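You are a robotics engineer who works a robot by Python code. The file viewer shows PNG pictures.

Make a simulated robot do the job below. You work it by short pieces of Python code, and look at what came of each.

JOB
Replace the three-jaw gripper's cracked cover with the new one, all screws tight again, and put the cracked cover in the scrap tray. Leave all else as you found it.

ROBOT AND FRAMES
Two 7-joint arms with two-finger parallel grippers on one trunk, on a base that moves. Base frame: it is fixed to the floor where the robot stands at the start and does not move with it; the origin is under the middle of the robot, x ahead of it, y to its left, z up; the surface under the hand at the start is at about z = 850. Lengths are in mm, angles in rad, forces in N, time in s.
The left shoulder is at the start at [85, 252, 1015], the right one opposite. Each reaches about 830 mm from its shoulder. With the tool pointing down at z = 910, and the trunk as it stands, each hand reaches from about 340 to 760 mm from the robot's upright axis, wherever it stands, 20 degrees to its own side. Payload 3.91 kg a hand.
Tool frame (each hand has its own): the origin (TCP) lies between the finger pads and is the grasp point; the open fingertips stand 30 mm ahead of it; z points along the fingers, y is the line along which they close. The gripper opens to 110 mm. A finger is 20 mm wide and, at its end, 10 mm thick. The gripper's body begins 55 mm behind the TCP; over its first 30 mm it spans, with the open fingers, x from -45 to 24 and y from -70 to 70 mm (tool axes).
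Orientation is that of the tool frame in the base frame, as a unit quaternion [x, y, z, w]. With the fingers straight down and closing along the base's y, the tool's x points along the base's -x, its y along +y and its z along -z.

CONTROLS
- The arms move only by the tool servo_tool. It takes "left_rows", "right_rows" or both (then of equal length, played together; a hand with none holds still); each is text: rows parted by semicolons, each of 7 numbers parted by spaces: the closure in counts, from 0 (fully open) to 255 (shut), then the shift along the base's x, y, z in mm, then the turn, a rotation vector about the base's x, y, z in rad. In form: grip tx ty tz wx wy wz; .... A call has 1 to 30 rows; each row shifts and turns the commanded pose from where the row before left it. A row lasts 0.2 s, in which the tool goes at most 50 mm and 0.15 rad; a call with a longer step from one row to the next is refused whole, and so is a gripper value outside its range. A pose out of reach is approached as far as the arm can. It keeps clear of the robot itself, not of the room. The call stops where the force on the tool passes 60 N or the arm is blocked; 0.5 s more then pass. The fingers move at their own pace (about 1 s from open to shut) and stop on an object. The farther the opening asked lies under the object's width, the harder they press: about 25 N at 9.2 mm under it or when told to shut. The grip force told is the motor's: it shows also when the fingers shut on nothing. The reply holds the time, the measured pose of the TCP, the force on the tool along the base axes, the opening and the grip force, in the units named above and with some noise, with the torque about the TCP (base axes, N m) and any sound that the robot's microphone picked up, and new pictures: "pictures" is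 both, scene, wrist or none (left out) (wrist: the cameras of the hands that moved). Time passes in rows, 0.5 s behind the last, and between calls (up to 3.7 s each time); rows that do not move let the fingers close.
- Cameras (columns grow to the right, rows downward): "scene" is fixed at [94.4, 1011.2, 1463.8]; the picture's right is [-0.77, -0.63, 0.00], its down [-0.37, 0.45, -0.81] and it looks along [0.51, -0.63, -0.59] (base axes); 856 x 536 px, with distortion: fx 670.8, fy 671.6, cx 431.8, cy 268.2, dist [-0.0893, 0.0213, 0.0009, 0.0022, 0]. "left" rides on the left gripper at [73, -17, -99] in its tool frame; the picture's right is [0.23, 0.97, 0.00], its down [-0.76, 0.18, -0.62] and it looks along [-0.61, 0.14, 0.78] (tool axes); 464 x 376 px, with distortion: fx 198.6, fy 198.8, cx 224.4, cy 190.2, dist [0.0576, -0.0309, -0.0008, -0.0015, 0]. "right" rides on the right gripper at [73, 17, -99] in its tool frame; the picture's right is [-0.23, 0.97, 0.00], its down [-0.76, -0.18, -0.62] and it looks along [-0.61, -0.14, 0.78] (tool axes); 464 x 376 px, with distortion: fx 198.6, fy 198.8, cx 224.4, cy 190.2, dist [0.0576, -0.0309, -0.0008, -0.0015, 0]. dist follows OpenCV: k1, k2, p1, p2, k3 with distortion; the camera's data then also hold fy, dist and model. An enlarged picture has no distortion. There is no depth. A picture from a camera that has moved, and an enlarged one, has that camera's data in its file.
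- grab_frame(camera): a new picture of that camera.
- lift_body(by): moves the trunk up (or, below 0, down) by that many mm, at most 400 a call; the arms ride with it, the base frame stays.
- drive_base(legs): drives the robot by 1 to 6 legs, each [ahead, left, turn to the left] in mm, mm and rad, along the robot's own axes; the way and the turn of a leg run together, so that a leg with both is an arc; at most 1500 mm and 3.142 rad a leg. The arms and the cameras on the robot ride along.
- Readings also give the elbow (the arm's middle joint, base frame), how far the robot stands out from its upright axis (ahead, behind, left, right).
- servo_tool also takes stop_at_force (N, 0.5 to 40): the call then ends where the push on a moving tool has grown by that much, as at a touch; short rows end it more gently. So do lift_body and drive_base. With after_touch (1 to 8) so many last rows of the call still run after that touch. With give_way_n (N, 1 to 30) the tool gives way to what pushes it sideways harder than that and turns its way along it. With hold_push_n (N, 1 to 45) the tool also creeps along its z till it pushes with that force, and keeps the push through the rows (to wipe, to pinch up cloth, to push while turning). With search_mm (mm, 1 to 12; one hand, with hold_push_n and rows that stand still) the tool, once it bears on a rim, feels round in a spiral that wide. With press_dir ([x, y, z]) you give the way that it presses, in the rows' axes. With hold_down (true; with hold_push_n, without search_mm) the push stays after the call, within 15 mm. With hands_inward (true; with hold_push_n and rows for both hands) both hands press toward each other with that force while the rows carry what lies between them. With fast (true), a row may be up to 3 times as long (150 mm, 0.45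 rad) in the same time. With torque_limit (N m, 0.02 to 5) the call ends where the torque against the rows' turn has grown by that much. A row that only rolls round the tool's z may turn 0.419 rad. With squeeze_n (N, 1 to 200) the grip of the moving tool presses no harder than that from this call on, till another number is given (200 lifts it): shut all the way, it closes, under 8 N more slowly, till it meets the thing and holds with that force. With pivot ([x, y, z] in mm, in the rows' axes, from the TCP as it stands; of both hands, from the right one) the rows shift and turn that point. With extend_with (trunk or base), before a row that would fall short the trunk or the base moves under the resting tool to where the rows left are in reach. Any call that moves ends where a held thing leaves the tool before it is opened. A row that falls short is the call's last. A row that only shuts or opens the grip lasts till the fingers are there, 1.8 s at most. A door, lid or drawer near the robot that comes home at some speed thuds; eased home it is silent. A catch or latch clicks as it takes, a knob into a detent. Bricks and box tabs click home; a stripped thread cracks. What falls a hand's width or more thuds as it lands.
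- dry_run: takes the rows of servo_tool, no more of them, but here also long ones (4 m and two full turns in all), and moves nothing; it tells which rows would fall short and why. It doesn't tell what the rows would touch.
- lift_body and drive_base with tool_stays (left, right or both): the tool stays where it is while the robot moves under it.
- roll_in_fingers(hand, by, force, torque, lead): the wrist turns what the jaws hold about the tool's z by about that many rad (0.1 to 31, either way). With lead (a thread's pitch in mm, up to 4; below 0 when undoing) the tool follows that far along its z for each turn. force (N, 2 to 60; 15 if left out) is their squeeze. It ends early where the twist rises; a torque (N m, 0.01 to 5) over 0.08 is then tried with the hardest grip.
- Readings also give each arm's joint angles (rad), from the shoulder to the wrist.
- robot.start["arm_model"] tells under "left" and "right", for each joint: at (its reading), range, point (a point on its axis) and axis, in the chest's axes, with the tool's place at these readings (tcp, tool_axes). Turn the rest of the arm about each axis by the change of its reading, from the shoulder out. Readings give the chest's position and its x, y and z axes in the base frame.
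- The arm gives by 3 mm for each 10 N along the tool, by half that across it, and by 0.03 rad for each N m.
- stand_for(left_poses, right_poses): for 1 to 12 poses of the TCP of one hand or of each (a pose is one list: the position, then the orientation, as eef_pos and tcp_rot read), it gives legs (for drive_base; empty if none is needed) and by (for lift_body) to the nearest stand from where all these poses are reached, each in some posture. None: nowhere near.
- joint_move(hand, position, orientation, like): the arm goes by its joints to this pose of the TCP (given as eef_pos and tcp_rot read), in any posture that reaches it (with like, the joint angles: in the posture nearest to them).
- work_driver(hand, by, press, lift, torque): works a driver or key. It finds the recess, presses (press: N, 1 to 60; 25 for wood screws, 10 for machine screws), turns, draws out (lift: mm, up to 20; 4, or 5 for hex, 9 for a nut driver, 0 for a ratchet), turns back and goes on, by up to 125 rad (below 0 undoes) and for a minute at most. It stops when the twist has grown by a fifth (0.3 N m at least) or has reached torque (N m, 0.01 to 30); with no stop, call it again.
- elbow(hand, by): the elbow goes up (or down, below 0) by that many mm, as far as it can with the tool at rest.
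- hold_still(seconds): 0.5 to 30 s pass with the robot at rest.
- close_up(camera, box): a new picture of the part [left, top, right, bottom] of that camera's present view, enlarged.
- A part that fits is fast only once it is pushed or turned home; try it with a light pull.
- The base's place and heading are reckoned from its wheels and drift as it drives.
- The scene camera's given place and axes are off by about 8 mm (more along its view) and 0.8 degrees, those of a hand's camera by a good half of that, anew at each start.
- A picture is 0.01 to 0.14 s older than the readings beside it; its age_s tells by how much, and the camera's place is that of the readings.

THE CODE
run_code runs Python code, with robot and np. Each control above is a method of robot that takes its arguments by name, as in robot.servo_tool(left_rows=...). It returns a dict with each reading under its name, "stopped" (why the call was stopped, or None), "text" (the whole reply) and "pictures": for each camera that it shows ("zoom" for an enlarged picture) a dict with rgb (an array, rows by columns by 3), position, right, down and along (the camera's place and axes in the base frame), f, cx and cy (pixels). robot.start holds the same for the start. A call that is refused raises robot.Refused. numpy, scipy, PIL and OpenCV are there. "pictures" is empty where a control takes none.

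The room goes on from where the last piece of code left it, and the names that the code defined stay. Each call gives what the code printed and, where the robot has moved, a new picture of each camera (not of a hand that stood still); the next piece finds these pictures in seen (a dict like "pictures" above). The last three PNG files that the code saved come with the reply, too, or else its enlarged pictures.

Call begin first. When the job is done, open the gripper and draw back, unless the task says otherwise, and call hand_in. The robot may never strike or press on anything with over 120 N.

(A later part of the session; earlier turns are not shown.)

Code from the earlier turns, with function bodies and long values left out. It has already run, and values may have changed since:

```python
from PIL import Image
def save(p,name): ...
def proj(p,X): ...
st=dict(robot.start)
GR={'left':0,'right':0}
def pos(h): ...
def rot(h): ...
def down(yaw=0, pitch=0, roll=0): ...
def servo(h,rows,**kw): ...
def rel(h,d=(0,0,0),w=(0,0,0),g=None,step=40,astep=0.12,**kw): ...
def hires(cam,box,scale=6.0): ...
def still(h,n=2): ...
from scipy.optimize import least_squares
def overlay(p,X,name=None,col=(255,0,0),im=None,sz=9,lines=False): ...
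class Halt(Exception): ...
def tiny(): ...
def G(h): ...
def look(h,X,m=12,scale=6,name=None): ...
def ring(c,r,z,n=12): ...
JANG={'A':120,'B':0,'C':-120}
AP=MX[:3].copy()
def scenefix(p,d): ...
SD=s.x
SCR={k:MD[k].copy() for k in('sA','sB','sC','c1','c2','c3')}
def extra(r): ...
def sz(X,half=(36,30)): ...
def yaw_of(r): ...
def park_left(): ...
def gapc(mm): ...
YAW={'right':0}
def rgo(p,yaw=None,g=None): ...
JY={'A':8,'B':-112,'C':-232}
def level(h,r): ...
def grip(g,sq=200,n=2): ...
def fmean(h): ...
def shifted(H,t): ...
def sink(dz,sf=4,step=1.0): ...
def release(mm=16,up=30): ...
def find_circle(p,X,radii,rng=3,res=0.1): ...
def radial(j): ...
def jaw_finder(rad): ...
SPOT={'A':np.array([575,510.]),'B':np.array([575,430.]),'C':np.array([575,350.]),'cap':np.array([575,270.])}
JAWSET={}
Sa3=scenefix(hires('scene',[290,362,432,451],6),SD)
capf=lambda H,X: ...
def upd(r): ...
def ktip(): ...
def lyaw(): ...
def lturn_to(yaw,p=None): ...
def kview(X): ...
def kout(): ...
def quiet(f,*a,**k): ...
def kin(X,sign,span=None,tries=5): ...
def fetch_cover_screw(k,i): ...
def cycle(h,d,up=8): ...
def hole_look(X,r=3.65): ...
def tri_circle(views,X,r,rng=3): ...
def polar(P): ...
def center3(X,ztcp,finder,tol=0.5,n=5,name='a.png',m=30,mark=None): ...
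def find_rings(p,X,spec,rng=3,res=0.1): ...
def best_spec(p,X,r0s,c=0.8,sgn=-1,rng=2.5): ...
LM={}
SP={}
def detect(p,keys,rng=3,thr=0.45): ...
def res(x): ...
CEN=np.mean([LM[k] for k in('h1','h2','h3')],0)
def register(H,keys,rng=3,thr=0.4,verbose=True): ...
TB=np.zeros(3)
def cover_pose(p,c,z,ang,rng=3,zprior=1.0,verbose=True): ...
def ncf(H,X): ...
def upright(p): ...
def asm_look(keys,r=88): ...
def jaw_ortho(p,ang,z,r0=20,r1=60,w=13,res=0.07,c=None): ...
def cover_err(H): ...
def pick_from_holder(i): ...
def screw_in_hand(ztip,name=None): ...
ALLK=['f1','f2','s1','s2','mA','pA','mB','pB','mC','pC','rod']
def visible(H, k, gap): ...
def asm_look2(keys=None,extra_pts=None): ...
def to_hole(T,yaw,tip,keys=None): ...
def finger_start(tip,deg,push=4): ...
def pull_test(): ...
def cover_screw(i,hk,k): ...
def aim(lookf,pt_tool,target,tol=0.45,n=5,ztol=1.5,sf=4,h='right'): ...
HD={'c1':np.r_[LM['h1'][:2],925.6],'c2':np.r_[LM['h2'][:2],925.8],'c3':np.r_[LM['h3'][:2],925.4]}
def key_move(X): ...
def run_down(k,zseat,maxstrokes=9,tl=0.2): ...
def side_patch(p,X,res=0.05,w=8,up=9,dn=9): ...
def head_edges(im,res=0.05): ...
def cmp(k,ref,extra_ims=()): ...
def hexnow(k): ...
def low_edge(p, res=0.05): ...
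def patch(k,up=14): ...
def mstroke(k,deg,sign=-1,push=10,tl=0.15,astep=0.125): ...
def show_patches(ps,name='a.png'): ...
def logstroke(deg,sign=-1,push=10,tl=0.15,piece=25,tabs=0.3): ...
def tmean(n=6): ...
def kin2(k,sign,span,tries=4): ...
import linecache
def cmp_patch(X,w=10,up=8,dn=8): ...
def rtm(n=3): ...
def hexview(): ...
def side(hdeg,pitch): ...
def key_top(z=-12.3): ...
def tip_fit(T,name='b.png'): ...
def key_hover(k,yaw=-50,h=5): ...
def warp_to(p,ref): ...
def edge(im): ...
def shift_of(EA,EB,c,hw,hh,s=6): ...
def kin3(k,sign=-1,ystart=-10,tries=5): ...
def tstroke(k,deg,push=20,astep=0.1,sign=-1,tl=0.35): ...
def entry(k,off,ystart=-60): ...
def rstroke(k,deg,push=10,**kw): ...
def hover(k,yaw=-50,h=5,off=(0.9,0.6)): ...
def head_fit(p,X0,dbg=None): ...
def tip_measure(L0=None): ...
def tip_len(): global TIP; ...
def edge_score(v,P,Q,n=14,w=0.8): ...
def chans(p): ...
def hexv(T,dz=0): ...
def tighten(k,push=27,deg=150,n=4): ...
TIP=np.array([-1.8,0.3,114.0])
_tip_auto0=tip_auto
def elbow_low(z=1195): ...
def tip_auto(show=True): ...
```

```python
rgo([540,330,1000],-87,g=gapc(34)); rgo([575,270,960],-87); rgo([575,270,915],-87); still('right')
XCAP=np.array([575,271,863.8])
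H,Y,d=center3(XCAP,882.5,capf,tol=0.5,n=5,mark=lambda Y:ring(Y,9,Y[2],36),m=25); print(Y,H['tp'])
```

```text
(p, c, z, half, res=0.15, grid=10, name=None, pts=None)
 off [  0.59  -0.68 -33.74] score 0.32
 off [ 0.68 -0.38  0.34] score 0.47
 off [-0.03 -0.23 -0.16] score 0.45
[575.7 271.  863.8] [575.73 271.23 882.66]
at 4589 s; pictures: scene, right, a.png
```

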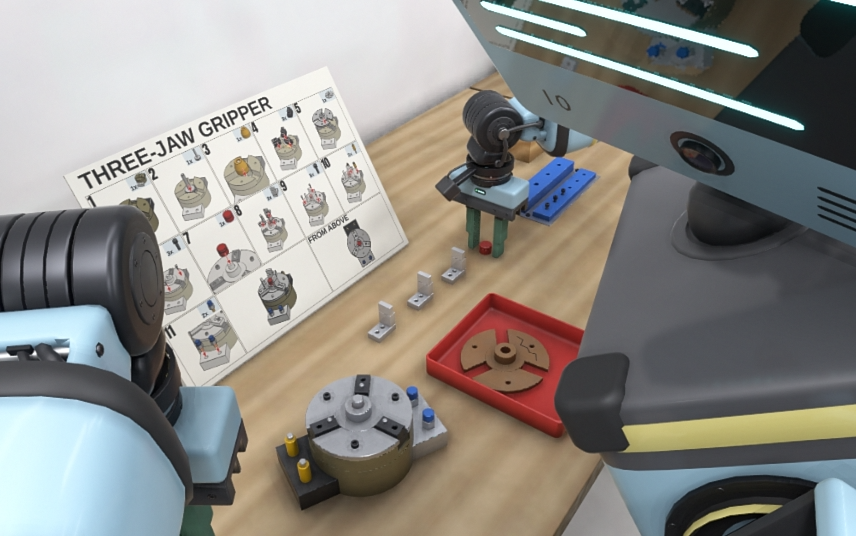

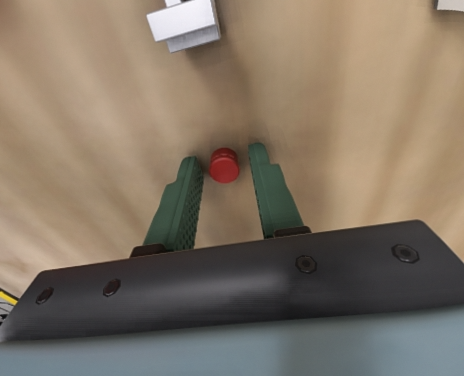

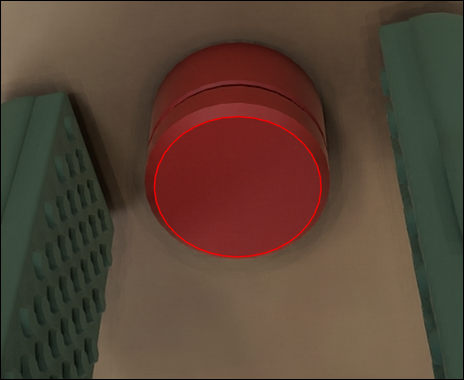

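```python
zt=H['tp'][2]-863.5
grip(255,200,n=3); print('gap',st['right_finger_gap'],fmean('right'))
if abs(st['right_finger_gap']-19)>2.5: raise Halt('gap')
rel('right',[0,0,15],step=3); rel('right',[0,0,90],step=15); still('right')
def cap_in_hand(name='b.png'):
    Hc=look('right',[pos('right')+rot('right').apply([0,0,zt+5])],25,6); U=upright(Hc); Y,sc=find_circle(U,[0,0,-zt],[9.0],rng=3)
    im=overlay(U,ring(Y,9,-zt,36),lines=True); overlay(U,ring(Y,10,-zt-14.5,36),im=im,lines=True,col=(0,255,255)); Image.fromarray(im).save(name)
    return np.array([-Y[0],Y[1],zt]),sc
CP,sc=cap_in_hand(); print(CP,sc)
rgo([520,450,1015],-87); rgo([455,660,1015],-87); rgo([455,681,995],-87); still('right')
def survey(keys=ALLK):
    g=G('right'); ks=[k for k in keys if visible(g,k,st['right_finger_gap'])]
    uv=proj(g,np.array([LM[k] for k in ks])); ks=[k for k,u in zip(ks,uv) if 12<u[0]<452 and 12<u[1]<300]
    H=look('right',[LM[k] for k in ks],16,4.5); H=shifted(H,TB); o={}
    for k in ks:
        Y,sc=find_rings(H,LM[k],SP[k],3.5)
        if sc>0.5: o[k]=Y
    return H,o
def fit2d(o):
    def T(p,X): a=np.radians(p[2]); Rm=np.array([[np.cos(a),-np.sin(a)],[np.sin(a),np.cos(a)]]); return (np.array(X)[...,:2]-CEN[:2])@Rm.T+CEN[:2]+p[:2]
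    s=least_squares(lambda p:np.concatenate([T(p,LM[k])-o[k][:2] for k in o]),np.zeros(3),loss='soft_l1',f_scale=0.3); print('fit',s.x,{k:np.round(s.fun[2*i:2*i+2],2).tolist() for i,k in enumerate(o)}); return s.x,T
SV=[]
for yaw in (-87,-20,-160):
    rgo([455,681,995],yaw); still('right'); Hs,o=survey(); SV.append(fit2d(o))
print(TB,CEN,AP)
```

```text
gap 19.0 [-0.2  0.1 -0.7]
[ 0.1  -0.3  19.16] 0.7386602
fit [ 0.41  0.16 -0.54] {'s1': [0.0, -0.14], 's2': [-0.16, -0.0], 'mA': [0.1, 0.14], 'pA': [0.06, 0.07], 'mB': [-0.05, -0.04], 'pB': [0.03, -0.02]}
fit [ 0.99 -0.08 -0.52] {'f1': [0.16, 0.36], 'f2': [0.06, 0.26], 's1': [-0.12, -0.37], 's2': [-0.16, -0.2], 'mA': [0.08, 0.18], 'pA': [0.12, 0.1], 'mB': [-0.08, -0.18], 'pB': [-0.07, -0.13]}
fit [-0.23 -0.17 -0.46] {'f2': [0.25, 0.59], 's1': [0.03, -0.39], 's2': [-0.16, -0.25], 'mB': [0.06, -0.16], 'pB': [0.13, -0.15], 'mC': [-0.16, 0.36], 'pC': [-0.12, 0.29]}
[0. 0. 0.] [455.52 680.95 911.27] [454.97 680.91  68.07]
at 4608 s; pictures: scene, right, b.png
```

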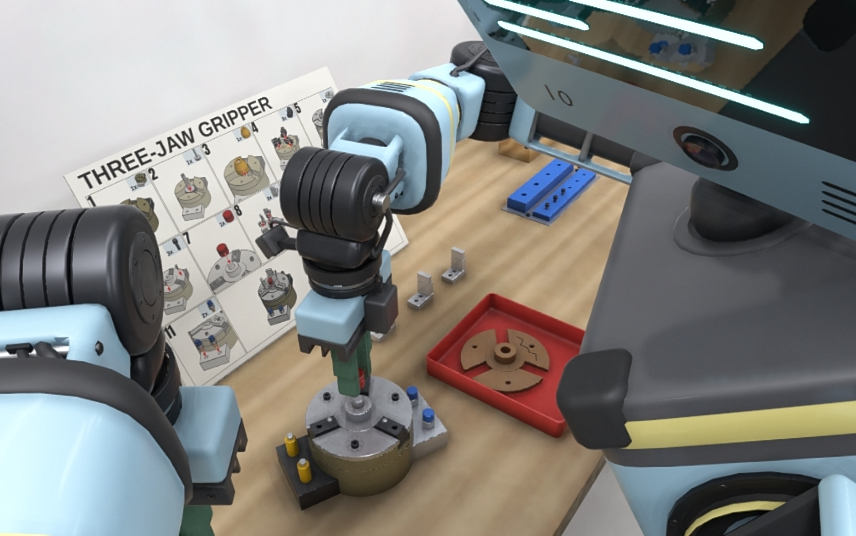

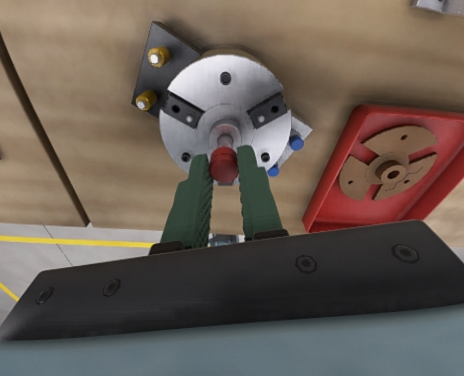

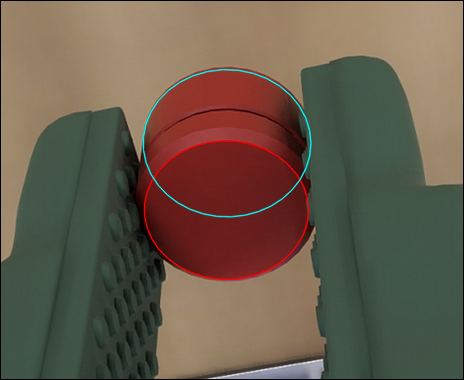

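```python
def apply_fit(p,T):
    global CEN,AP
    for k in LM: LM[k]=np.r_[T(p,LM[k]),LM[k][2]]
    for k in SCR: SCR[k]=np.r_[T(p,SCR[k]),SCR[k][2]]
    a=T(p,AP[:2]); c=T(p,CEN[:2]); AP=np.r_[a,AP[2]+p[2]]; CEN=np.r_[c,CEN[2]]
apply_fit(np.mean([s[0] for s in SV],0),SV[0][1])
rgo([456,681,995],-87); w,g=level('right',down(-87)); rel('right',np.r_[LM['rod'][:2],988]-g['tp'],w,step=8); still('right')
CB=CP+[0,0,15]
keys=[k for k in ALLK if k!='rod']
H,d=aim(asm_look2(keys),CB,LM['rod']+[0,0,3],tol=0.3,n=6)
save(sz(LM['rod']+[0,0,5]),'a.png')
```

```text
reg [-0.04  0.59 -0.34] ['s1', 's2', 'mA', 'pA', 'mB', 'pB'] res 0.7  off [ 0.4   0.58 -9.11]
  reg [ 0.44  0.72 -0.53] ['s1', 's2', 'mA', 'mB', 'pB'] res 1.0  off [ 0.51 -0.26 -0.7 ]
  reg [ 0.23  0.1  -0.03] ['s1', 's2', 'mA', 'mB', 'pB'] res 1.0  off [-0.03  0.2   0.02]
at 4617 s; pictures: scene, right, a.png
```

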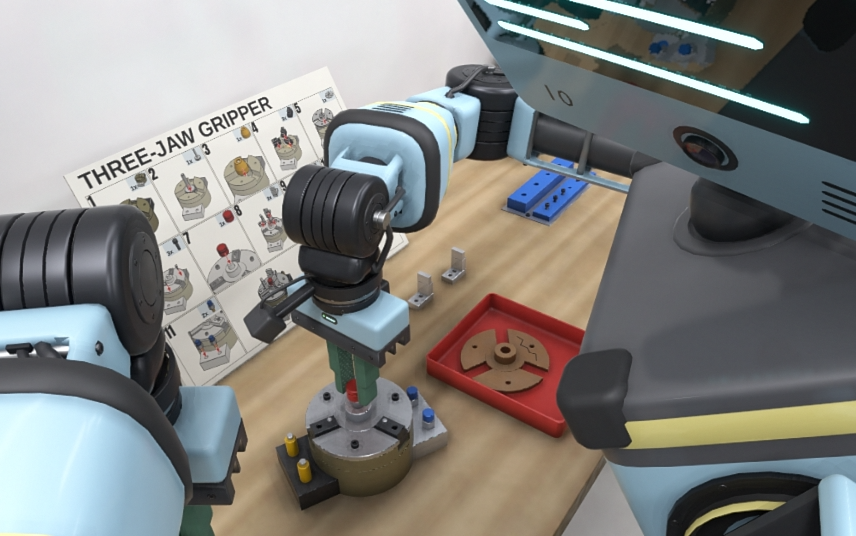

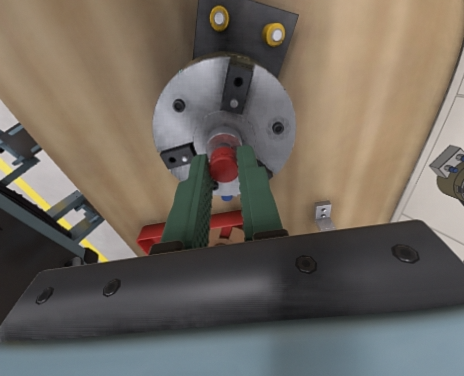

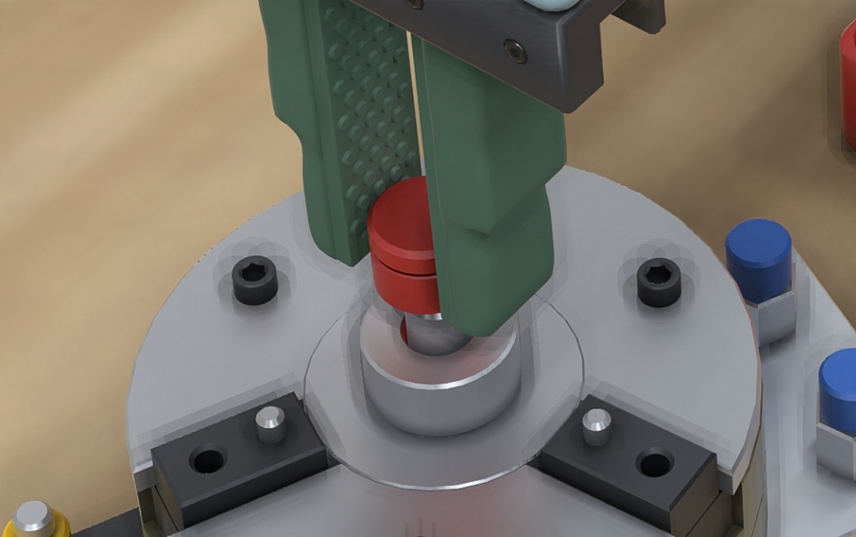

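```python
g,o=sink(15,sf=5,step=0.8); print('cap bottom z',g['tp'][2]-CB[2])
save(sz(LM['rod']+[0,0,5]),'a.png')
```

```text
STOPPED: stopped in row 19 (right hand): the force on the tool changed by as much as was asked; the comm
  sank 13.4 of 15.0 F [ 0.1 -0.4  0. ] tcp [455.5  679.47 964.84]
cap bottom z 930.6779966235404
at 4622 s; pictures: scene, right, a.png
```

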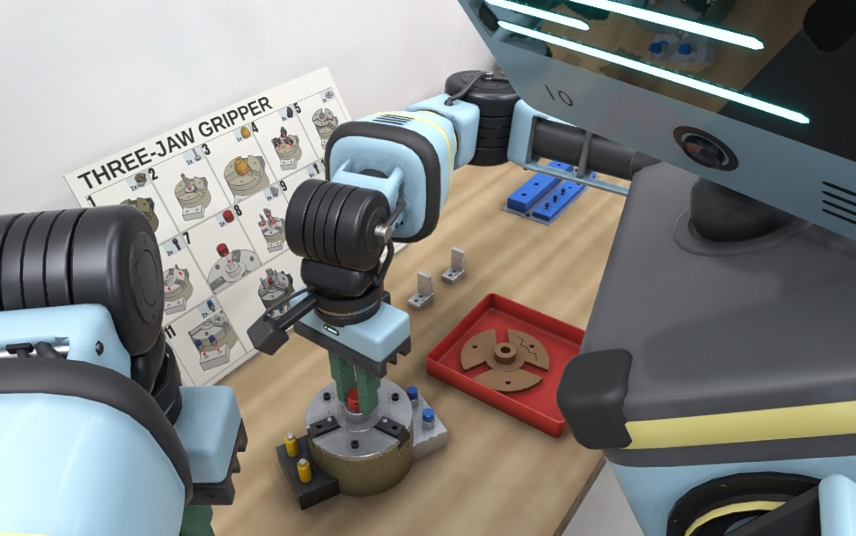

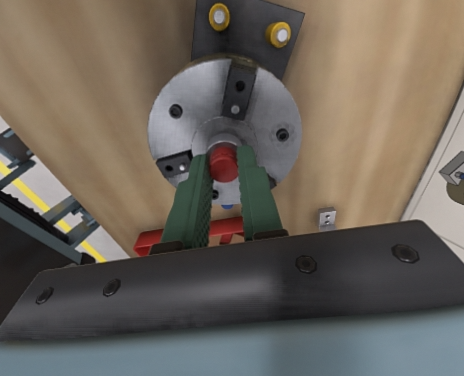

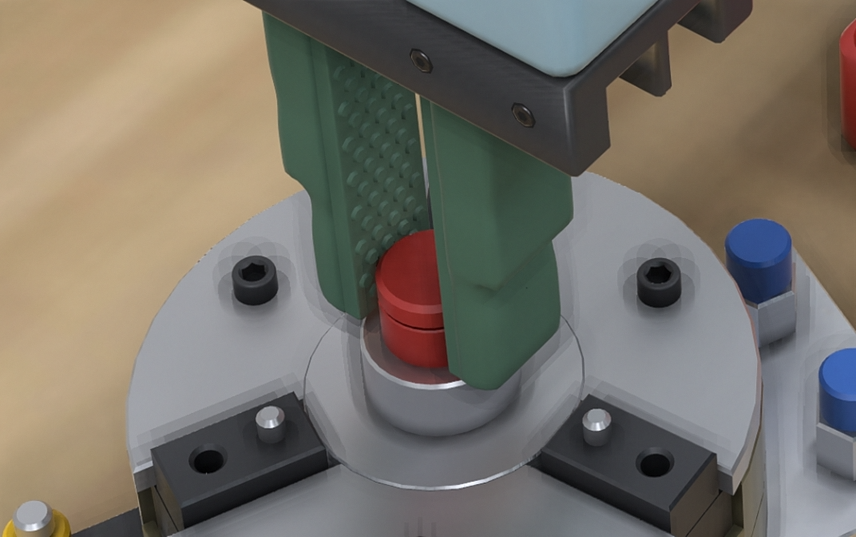

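```python
o=servo('right',['255 0 0 0 0 0 0']*8,hold_push_n=18); print(extra(o),st['right_wrist_force'],G('right')['tp'][2]-CB[2])
rel('right',[0,0,4.5],step=1.0); print(fmean('right'),G('right')['tp'][2]-CB[2])
z0=G('right')['tp'][2]; o=rel('right',[0,0,3],step=0.5,stop_at_force=2.5); print('pull',G('right')['tp'][2]-z0,fmean('right'))
o=servo('right',['255 0 0 0 0 0 0']*8,hold_push_n=18); print(extra(o),st['right_wrist_force'],G('right')['tp'][2]-CB[2])
rel('right',[0,0,4.0],step=1.0); print(fmean('right'))
release(34,up=45); rgo([500,520,1015],-87)
NOW=scenefix(hires('scene',[290,362,432,451],6),SD); A=warp_to(Sa3,NOW); EA,EB=edge(A),edge(NOW['rgb'])
for k,(c,hw,hh) in {'cap':((410,210),70,65),'pinA':((572,353),22,22),'pinB':((243,353),22,22),'c1':((633,210),30,32),'c3':((226,210),30,32),'c2':((394,494),30,28)}.items(): print(k,shift_of(EA,EB,c,hw,hh,s=8))
Image.fromarray(np.hstack([A[100:420,280:560],NOW['rgb'][100:420,280:560]])).resize((1120,640),Image.BICUBIC).save('a.png')
```

```text
>> heard: snap
time_s: 4623.3 | heard: snap [0.6, -1.7, 17.1] 929.3832205712839
[ 0.2 -1.1  8.7] 929.5336237889129
pull -0.6691569997433362 [-0.7 -0.6  2.7]
time_s: 4628.7 [0.1, -1.3, 18.0] 927.8776601899114
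[ 0.3 -0.5  7.8]
cap (np.float64(-1.25), np.float64(-1.25), 0.88)
pinA (np.float64(-1.25), np.float64(-2.75), 0.95)
pinB (np.float64(-1.0), np.float64(-4.25), 0.94)
c1 (np.float64(0.0), np.float64(-1.5), 0.89)
c3 (np.float64(0.5), np.float64(-3.5), 0.89)
c2 (np.float64(-2.5), np.float64(-3.0), 0.8)
at 4635 s; pictures: scene, right, a.png
```

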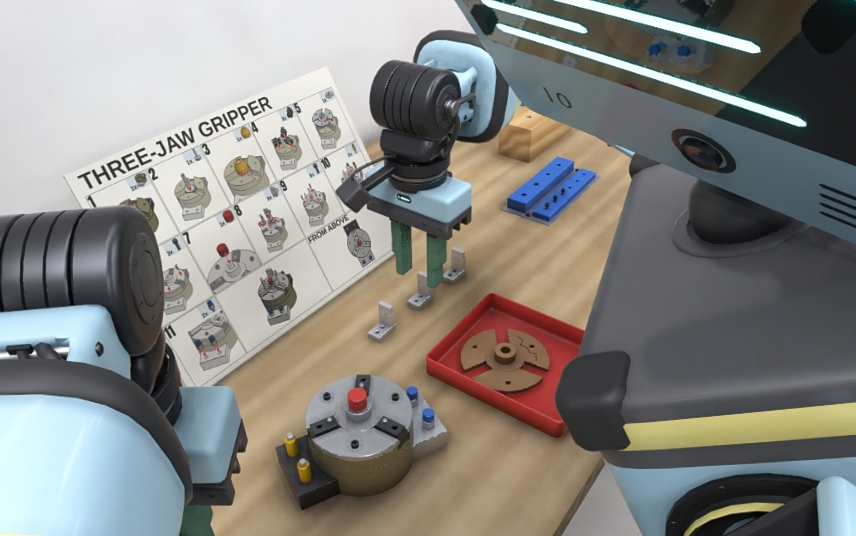

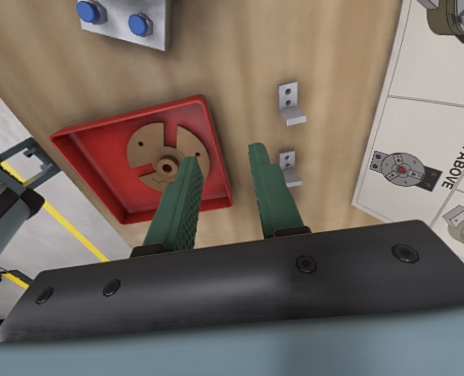

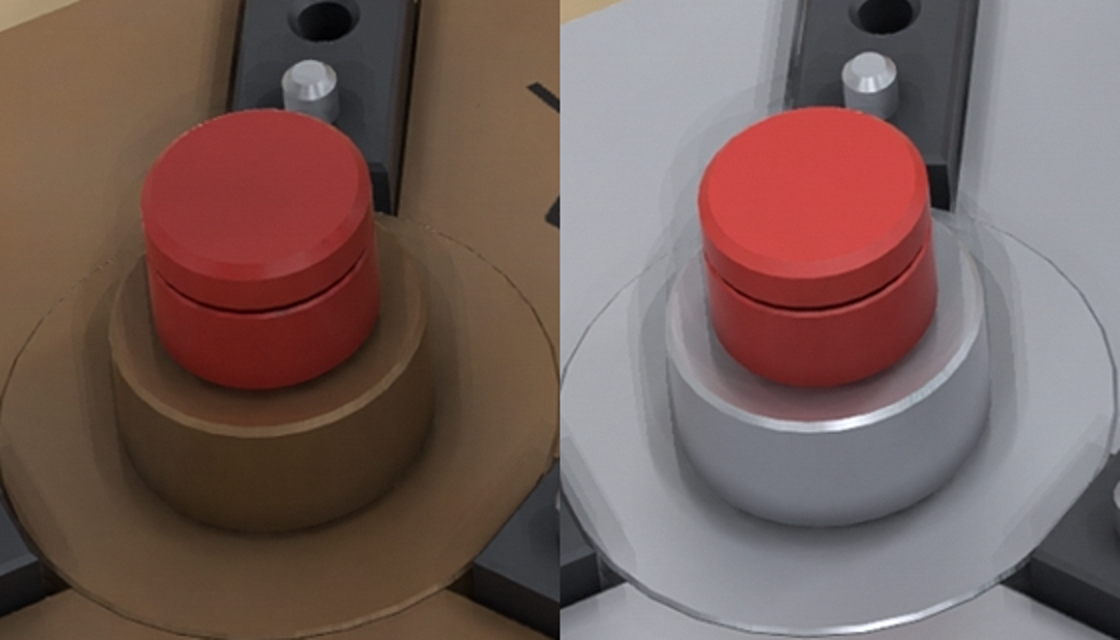

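```python
def jaw_pick(j):
    g0=JAWSET[j]; X=np.r_[g0['tp'][:2],859.3]; rad=down(-87).apply([1,0,0])
    rgo(np.r_[pos('right')[:2],1015]); rgo(np.r_[X[:2],1000],-87,g=gapc(34)); w,g=level('right',down(-87)); rel('right',np.r_[X[:2],925]-g['tp'],w,step=12); still('right')
    H,Y,d=center3(X,882.0,jaw_finder(rad),tol=0.7,n=5,mark=lambda Y:ring(Y+15.3*rad,3.6,Y[2],24),m=30,name='c.png')
    if np.hypot(*d[:2])>1.5: raise Halt('not centred')
    grip(255,200,n=3); print(' gap',st['right_finger_gap'],fmean('right'))
    if abs(st['right_finger_gap']-19)>2.5: raise Halt('gap')
    zt=G('right')['tp'][2]-859.3
    rel('right',[0,0,12],step=3); rel('right',[0,0,1015-pos('right')[2]],step=15); still('right'); return zt
def jaw_in_hand(zt,name='b.png'):
    Hc=look('right',[pos('right')+rot('right').apply([x,0,zt]) for x in (0,25)],22,6); U=upright(Hc)
    S,s1=find_circle(U,[-15.3,0,-zt],[3.6,2.9],rng=3); P,s2=find_circle(U,S+[12,0,0],[3.3,2.7],rng=1.5)
    im=overlay(U,ring(S,3.6,-zt,24),lines=True); overlay(U,ring(P,3.3,-zt,24),im=im,lines=True,col=(0,255,255)); Image.fromarray(im).save(name)
    S=S*[-1,1,-1];P=P*[-1,1,-1]; print(' screw hole',S,'pin hole',P,'scores %.2f %.2f'%(s1,s2),'dist %.2f angle %.1f'%(np.linalg.norm(S-P),np.degrees(np.arctan2(*(S-P)[1::-1])))); return S,P
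zt=jaw_pick('A'); print(zt); JS,JP=jaw_in_hand(zt)
```

```text
off [  2.13   1.41 -43.74] score 0.56
 off [0.04 0.31 1.55] score 0.44
 off [-0.08  0.31 -0.8 ] score 0.44
 gap 19.7 [ 0.4 -0.2  0. ]
23.74787668661645
 screw hole [15.3   0.1  23.75] pin hole [ 3.4  -0.   23.75] scores 0.32 0.34 dist 11.90 angle 0.5
at 4651 s; pictures: scene, right, c.png, b.png
```

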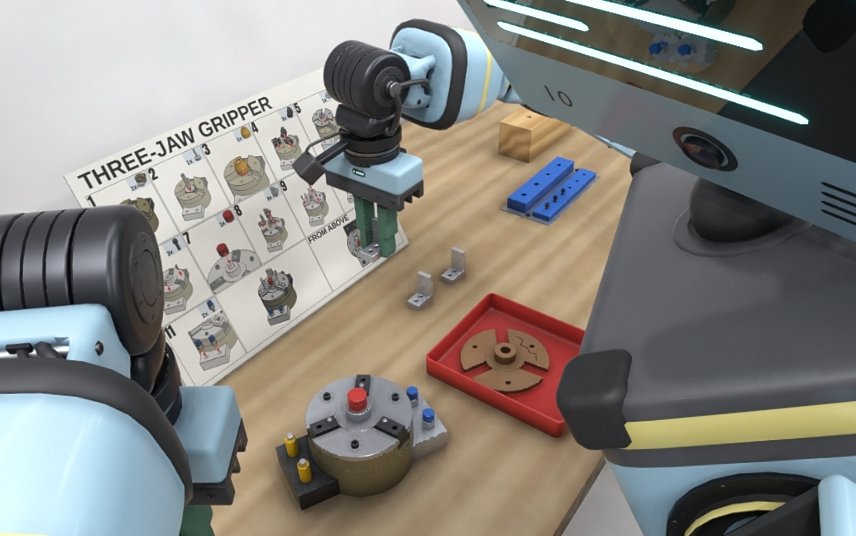

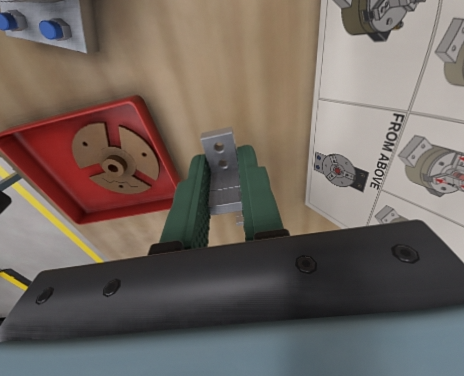

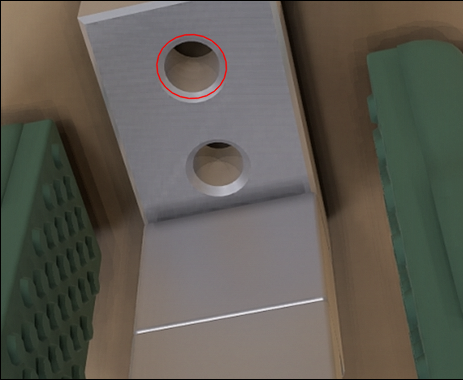

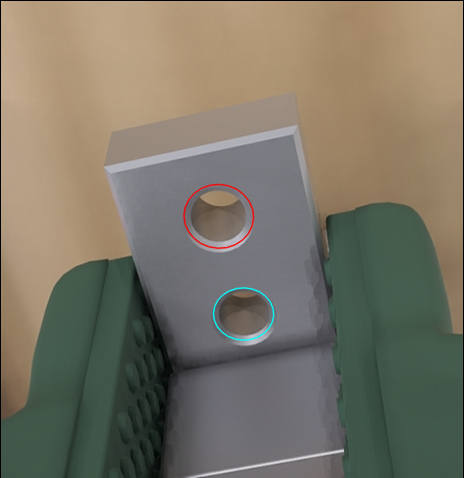

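```python
JSP=[(3.55,0),(2.75,-0.8)]; PSP=[(3.45,0),(2.7,-0.8)]
def jaw_in_hand(zt,name='b.png'):
    Hc=look('right',[pos('right')+rot('right').apply([x,0,zt]) for x in (0,25)],22,6); U=upright(Hc)
    S,s1=find_rings(U,[-15.3,0,-zt],JSP,3); P,s2=find_rings(U,S+[12,0,0],PSP,1.5)
    im=overlay(U,ring(S,3.55,-zt,24),lines=True); overlay(U,ring(P,3.45,-zt,24),im=im,lines=True,col=(0,255,255)); Image.fromarray(im[140:380,140:330]).resize((380,480)).save(name)
    S=S*[-1,1,-1];P=P*[-1,1,-1]; print(' screw hole',S,'pin hole',P,'scores %.2f %.2f'%(s1,s2),'dist %.2f angle %.1f'%(np.linalg.norm(S-P),np.degrees(np.arctan2(*(S-P)[1::-1])))); return S,P
JS,JP=jaw_in_hand(zt)
DONE=[]
def jaw_aim(j,JS,JP):
    v=LM['m'+j]-CEN; a=np.degrees(np.arctan2(v[1],v[0]))-180; yaw=a+360*round((JY[j]-a)/360); print(' yaw',yaw)
    pt=np.r_[(JS[:2]-[12,0]+JP[:2])/2,JP[2]+10]; T=LM['p'+j]
    rgo([510,570,1020],(YAW['right']+yaw)/2); rgo(np.r_[T[:2],1020],yaw)
    w,g=level('right',down(yaw)); rel('right',T+[0,0,22]-down(yaw).apply(pt)-g['tp'],w,step=10); still('right')
    keys=[k for k in ALLK if k!='rod' and k[-1] not in DONE+[j]]
    H,d=aim(asm_look2(keys,LM['m'+j]+radial(j)*15),pt,T+[0,0,2.5],tol=0.3,n=6); print(' yaw now %.1f'%yaw_of(H['tq']),'lean',np.degrees(H['tq'].apply([0,0,1])[:2]))
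    return pt,H,d
pt,H,d=jaw_aim('A',JS,JP); save(sz(LM['pA']+[0,0,5]),'a.png')
```

```text
screw hole [14.85 -0.15 23.75] pin hole [ 2.9  -0.1  23.75] scores 0.54 0.60 dist 11.95 angle -0.2
 yaw 7.662799739154536
  reg [-0.31  0.59 -0.48] ['f1', 'f2', 's1'] res 0.6  off [ -0.92  -0.47 -19.31]
  reg [-0.13  0.37 -0.14] ['f1', 'f2', 's1'] res 0.9  off [-0.13 -0.26  0.29]
 yaw now 7.5 lean [-0.17  0.3 ]
at 4659 s; pictures: scene, right, b.png, a.png
```

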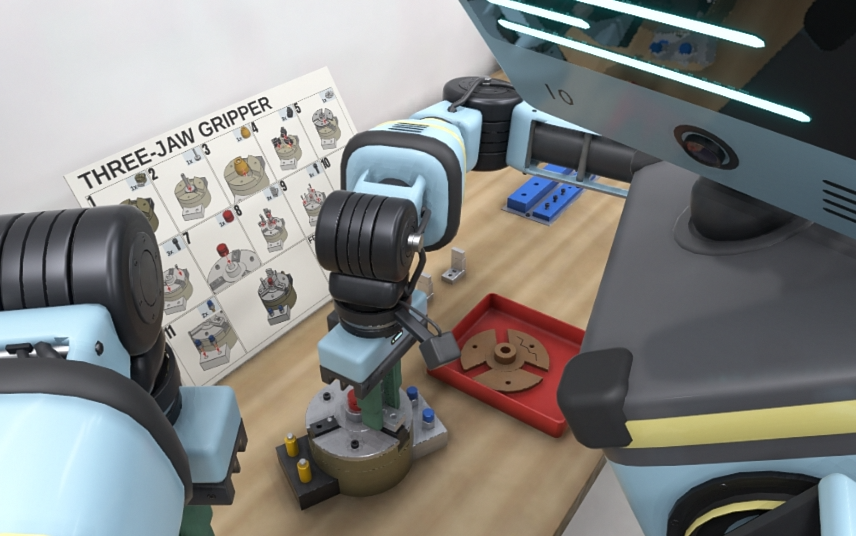

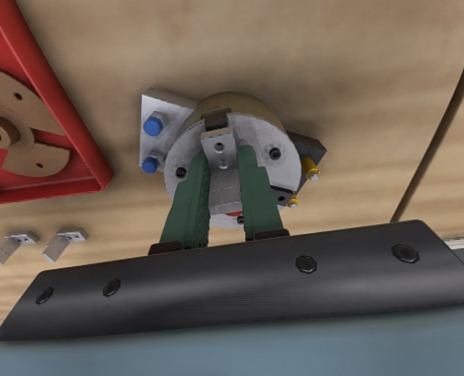

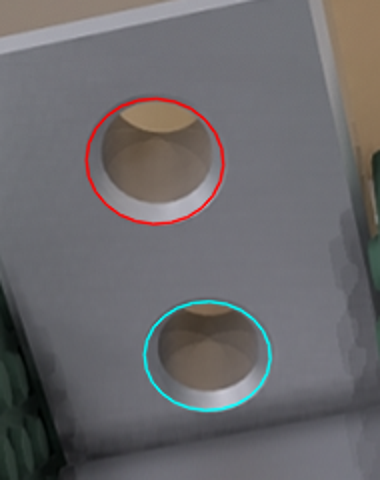

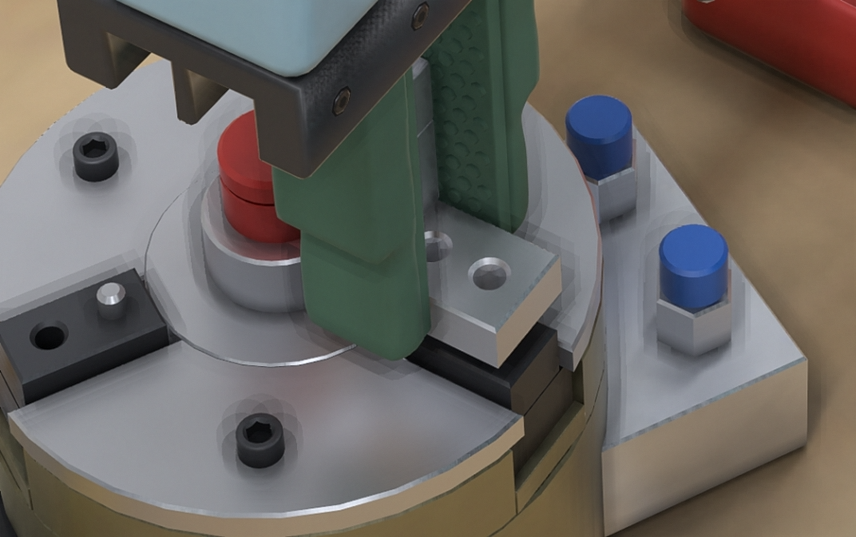

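```python
def jaw_seat(j,pt):
    g,o=sink(11,sf=4,step=0.7); z=g['tp'][2]-pt[2]; print(' bottom z %.1f'%z)
    if z>923.6: raise Halt('not down')
    o=servo('right',['255 0 0 0 0 0 0']*5,hold_push_n=10); print(' pressed',st['right_wrist_force'],'z %.1f'%(G('right')['tp'][2]-pt[2]))
    rel('right',[0,0,2.0],step=1.0); print(fmean('right'))
    servo('right',['%d 0 0 0 0 0 0'%gapc(30)]*3); GR['right']=gapc(30); rel('right',[0,0,20],step=4); rel('right',[0,0,25],step=10); still('right'); DONE.append(j)
def jaw_check(j,name='b.png'):
    keys=[k for k in ALLK if k!='rod' and k[-1] not in DONE]
    H=asm_look2(keys,LM['m'+j]+[0,0,10])(); S,s1=find_rings(H,LM['m'+j]+[0,0,10],JSP,2); P,s2=find_rings(H,LM['p'+j]+[0,0,5],PSP,2)
    r=radial(j); t=np.cross([0,0,1],r); print(' screw hole off (rad,tan) %.2f %.2f'%((S-LM['m'+j])@r,(S-LM['m'+j])@t),'pin hole off %.2f %.2f'%((P-LM['p'+j])@r,(P-LM['p'+j])@t),'%.2f %.2f'%(s1,s2))
    Z=look('right',[LM['m'+j]+[0,0,10]],25,6); Image.fromarray(Z['rgb']).save(name); return S
jaw_seat('A',pt); SA=jaw_check('A')
```

```text
STOPPED: stopped in row 14 (right hand): the force on the tool changed by as much as was asked; the comm
  sank 7.8 of 11.0 F [-0.5  0.5  0.2] tcp [425.84 678.09 955.46]
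 bottom z 921.7
 pressed [-0.1, -0.9, 9.6] z 921.6
[0.3 0.  3.8]
  reg [-0.05 -0.57 -0.19] ['f1', 'f2', 's1'] res 0.6 screw hole off (rad,tan) -0.11 -0.44 pin hole off -0.10 -0.34 0.48 0.74
at 4669 s; pictures: scene, right, b.png
```

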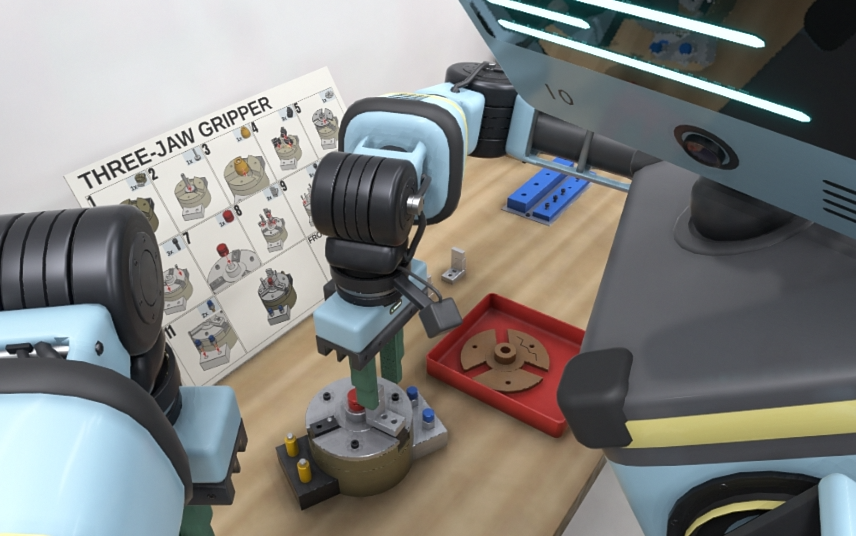

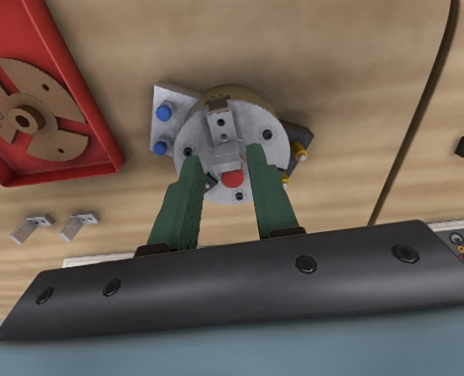

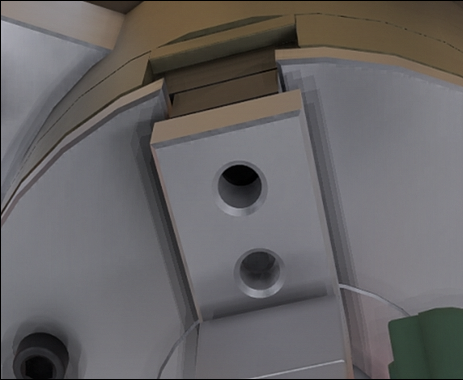

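```python
rgo(np.r_[pos('right')[:2],1020]); rgo([520,540,1020],-40)
zt=quiet(jaw_pick,'B'); JS,JP=jaw_in_hand(zt,'a.png')
if abs(np.linalg.norm(JS-JP)-12)>0.4: raise Halt('fit')
pt,H,d=jaw_aim('B',JS,JP)
if np.hypot(*d[:2])>0.6: raise Halt('aim')
jaw_seat('B',pt); SB=jaw_check('B')
```

```text
screw hole [14.75 -0.25 23.12] pin hole [ 2.8  -0.1  23.12] scores 0.54 0.58 dist 11.95 angle -0.7
 yaw -112.07714009594274
  reg [ 0.06 -0.64 -0.09] ['s1', 's2', 'mC'] res 0.7  off [  3.59  -0.7  -18.95]
  reg [ 0.87 -0.22 -0.05] ['s1', 's2'] res 0.2  off [ 1.03 -0.36  0.57]
  reg [ 0.38  0.19 -0.3 ] ['s1', 's2'] res 0.3  off [-0.06  0.2   0.56]
 yaw now -112.2 lean [-0.06 -0.08]
STOPPED: stopped in row 15 (right hand): the force on the tool changed by as much as was asked; the comm
  sank 7.4 of 11.0 F [ 0.4 -0.8  0.1] tcp [467.6  708.9  955.15]
 bottom z 922.0
 pressed [0.3, -0.6, 7.3] z 922.0
[ 0.4 -0.2  3.8]
  reg [-0.58 -0.04 -0.02] ['s1', 's2'] res 0.3 screw hole off (rad,tan) 0.03 0.07 pin hole off -0.03 -0.07 0.66 0.76
at 4705 s; pictures: scene, right, c.png, a.png, b.png
```

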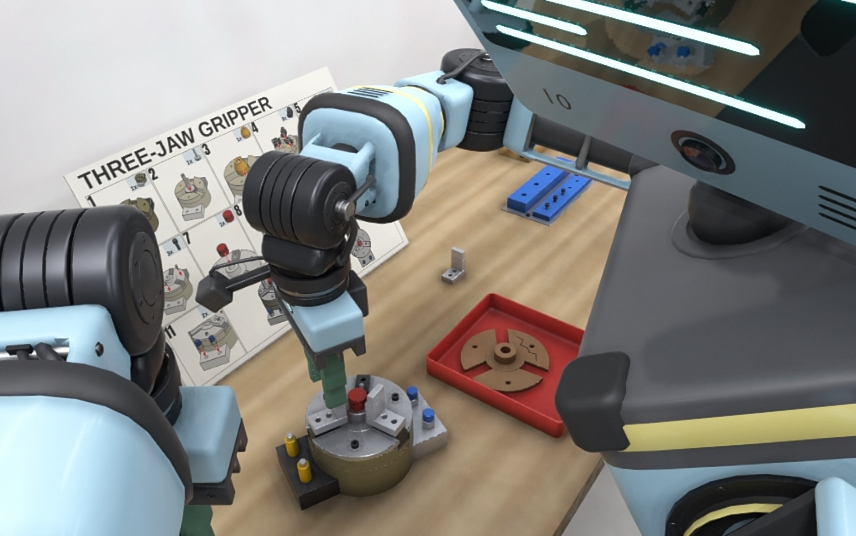

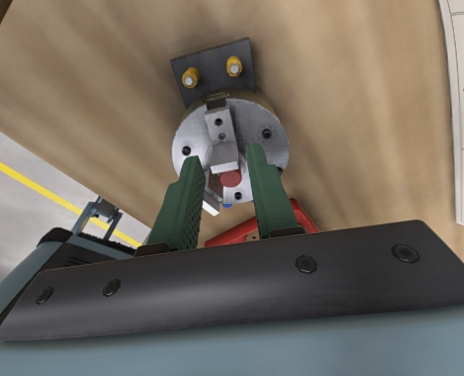

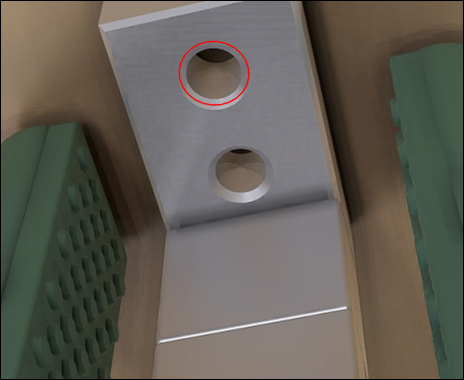

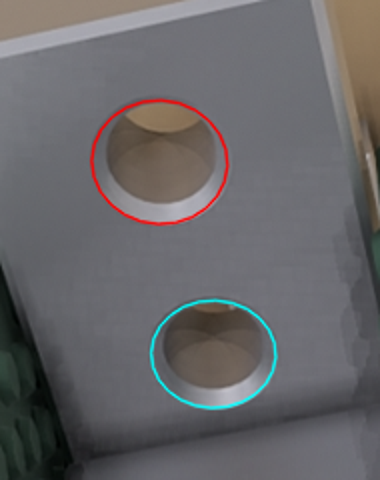

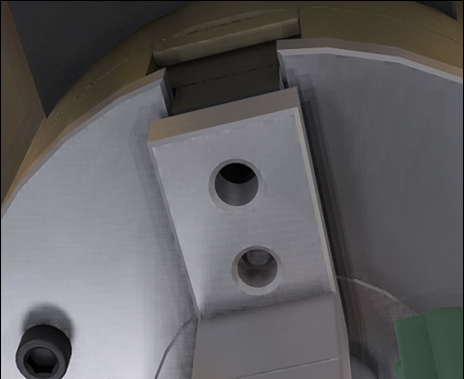

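```python
for i in (1,2,3): LM['k%d'%i]=np.r_[LM['h%d'%i][:2],922.1]; SP['k%d'%i]=[(3.8,0),(2.65,0)]
H=asm_look2(['s1','s2'],LM['k2'])(); H2=look('right',[LM['k2'],LM['k3'],LM['s1'],LM['s2']],16,4.5); H2=register(H2,['s1','s2'],rng=2.5,thr=0.55)
for k in ('k2','k3'): Y,sc=find_rings(H2,LM[k],SP[k],2); print(k,Y-LM[k],sc)
ALLK=[k for k in ALLK if k!='rod']+['k1','k2','k3']
rgo(np.r_[pos('right')[:2],1020]); rgo([520,540,1020],-90)
zt=quiet(jaw_pick,'C'); JS,JP=jaw_in_hand(zt,'a.png')
if abs(np.linalg.norm(JS-JP)-12)>0.4: raise Halt('fit')
pt,H,d=jaw_aim('C',JS,JP)
```

```text
reg [-0.58 -0.04 -0.02] ['s1', 's2'] res 0.3  reg [-0.58 -0.04 -0.02] ['s1', 's2'] res 0.3k2 [0.1 0.2 0. ] 1.047533392906189
k3 [ 0.  -0.1  0. ] 0.7116400003433228
 screw hole [15.25 -0.25 22.05] pin hole [ 3.3  -0.1  22.05] scores 0.54 0.57 dist 11.95 angle -0.7
 yaw -232.55839563170895
  reg [-0.04  0.63 -0.06] ['f1', 'f2', 'k1'] res 0.3  off [ -0.42   0.04 -18.64]
  reg [-0.7   0.49  0.06] ['f1', 'f2', 'k1'] res 0.5  off [ 0.64 -0.49  0.13]
  reg [-0.7   0.48  0.06] ['f1', 'f2', 'k1'] res 0.5  off [0.84 0.01 0.08]
  reg [-0.26  0.73  0.15] ['f1', 'f2', 'k1'] res 0.5  off [-0.28 -0.82 -0.51]
  reg [ 0.23  0.41 -0.61] ['f1', 'f2', 'k1'] res 0.7  off [-0.26  0.68  0.03]
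  reg [ 0.52  0.04 -0.3 ] ['f1', 'f2', 'k1'] res 0.3  off [ 0.37 -0.19  0.25]
 yaw now 127.4 lean [ 0.22 -0.06]
at 4742 s; pictures: scene, right, c.png, a.png
```

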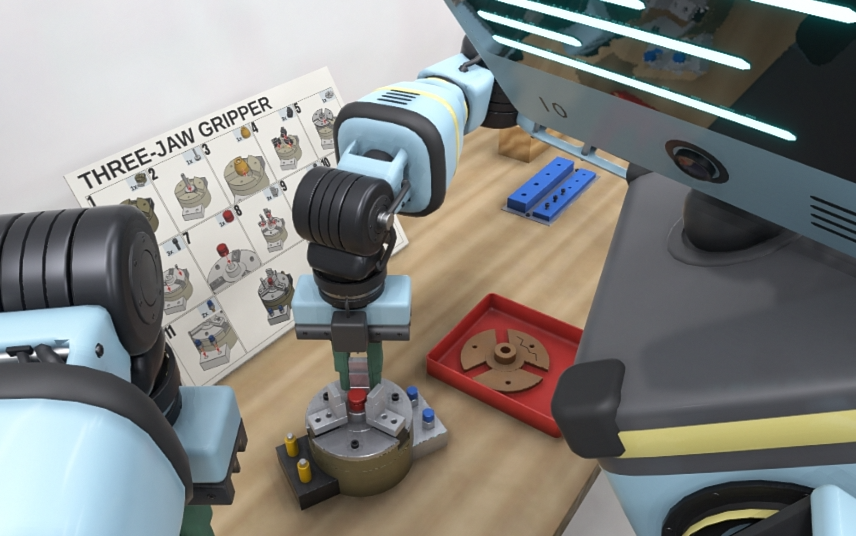

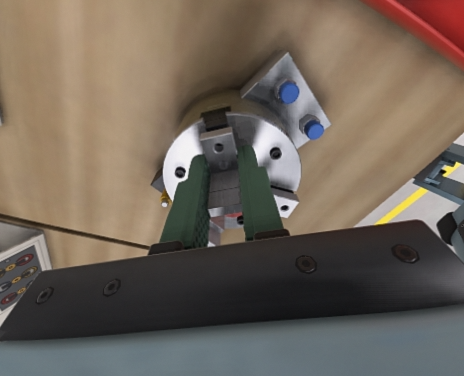

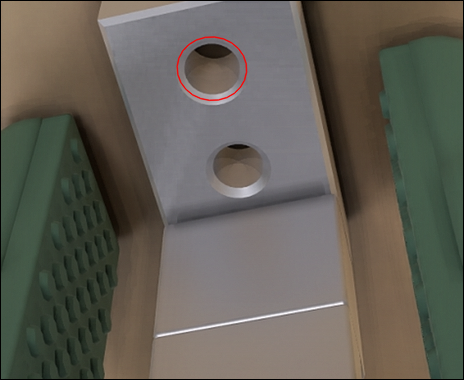

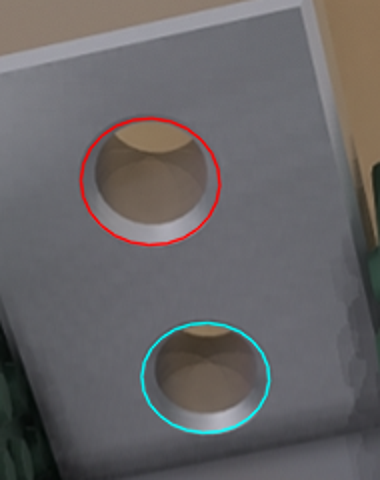

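```python
jaw_seat('C',pt); SC=jaw_check('C')
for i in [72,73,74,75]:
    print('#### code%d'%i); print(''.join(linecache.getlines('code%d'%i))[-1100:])
```

```text
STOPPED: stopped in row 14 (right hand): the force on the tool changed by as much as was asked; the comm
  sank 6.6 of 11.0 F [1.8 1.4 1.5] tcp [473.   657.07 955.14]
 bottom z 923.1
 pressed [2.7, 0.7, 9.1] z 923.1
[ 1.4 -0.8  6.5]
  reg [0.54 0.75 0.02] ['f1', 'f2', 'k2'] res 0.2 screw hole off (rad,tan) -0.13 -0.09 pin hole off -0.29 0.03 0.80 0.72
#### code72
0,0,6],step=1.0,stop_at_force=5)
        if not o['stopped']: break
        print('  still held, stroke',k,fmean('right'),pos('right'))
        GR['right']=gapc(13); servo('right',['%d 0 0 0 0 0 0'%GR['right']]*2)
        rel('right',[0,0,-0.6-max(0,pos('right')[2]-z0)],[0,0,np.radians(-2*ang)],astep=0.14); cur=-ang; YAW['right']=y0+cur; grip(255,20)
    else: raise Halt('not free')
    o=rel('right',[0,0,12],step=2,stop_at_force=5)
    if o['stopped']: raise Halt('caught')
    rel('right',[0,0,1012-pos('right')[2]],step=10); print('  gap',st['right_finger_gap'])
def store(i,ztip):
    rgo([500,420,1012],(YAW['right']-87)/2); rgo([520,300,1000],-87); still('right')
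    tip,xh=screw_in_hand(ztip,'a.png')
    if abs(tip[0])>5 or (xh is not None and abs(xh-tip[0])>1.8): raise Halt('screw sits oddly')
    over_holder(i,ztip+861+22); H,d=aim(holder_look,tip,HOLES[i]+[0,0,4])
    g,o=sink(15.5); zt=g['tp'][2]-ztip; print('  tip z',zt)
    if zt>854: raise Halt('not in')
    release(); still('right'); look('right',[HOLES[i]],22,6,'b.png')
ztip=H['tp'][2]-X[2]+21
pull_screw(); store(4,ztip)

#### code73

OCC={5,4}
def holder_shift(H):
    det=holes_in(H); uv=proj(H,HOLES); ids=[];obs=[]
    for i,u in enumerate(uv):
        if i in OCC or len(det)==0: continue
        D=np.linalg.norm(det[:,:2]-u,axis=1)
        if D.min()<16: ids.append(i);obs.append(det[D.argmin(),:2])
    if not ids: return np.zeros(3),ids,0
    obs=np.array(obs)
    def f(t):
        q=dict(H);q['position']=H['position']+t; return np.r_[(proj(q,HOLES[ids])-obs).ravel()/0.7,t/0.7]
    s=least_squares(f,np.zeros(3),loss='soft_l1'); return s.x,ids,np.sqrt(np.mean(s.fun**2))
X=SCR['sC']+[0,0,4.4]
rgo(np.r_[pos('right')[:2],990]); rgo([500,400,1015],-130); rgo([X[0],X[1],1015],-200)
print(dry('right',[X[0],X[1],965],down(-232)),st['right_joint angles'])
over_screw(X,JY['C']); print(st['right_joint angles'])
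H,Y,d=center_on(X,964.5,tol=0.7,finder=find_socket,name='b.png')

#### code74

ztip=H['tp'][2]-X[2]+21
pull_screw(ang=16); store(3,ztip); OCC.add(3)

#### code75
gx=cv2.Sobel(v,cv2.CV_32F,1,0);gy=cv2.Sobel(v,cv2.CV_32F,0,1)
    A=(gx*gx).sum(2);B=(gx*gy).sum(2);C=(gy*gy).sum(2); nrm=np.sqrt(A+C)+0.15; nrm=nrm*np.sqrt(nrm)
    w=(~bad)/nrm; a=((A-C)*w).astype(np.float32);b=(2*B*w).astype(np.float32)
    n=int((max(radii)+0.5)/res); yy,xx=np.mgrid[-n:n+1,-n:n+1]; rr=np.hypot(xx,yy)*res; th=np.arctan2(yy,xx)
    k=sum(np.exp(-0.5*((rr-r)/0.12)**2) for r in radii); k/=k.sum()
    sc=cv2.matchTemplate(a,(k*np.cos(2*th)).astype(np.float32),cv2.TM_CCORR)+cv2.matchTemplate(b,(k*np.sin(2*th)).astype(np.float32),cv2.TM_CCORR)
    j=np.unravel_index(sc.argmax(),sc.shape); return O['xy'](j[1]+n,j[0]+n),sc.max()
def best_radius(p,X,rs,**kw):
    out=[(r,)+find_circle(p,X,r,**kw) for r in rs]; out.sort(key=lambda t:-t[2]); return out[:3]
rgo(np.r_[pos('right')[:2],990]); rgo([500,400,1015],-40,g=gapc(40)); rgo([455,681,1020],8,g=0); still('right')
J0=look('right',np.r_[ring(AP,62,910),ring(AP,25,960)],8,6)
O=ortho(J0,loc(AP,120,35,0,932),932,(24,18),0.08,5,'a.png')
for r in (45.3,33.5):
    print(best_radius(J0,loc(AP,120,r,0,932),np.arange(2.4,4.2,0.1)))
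at 4753 s; pictures: scene, right, b.png
```

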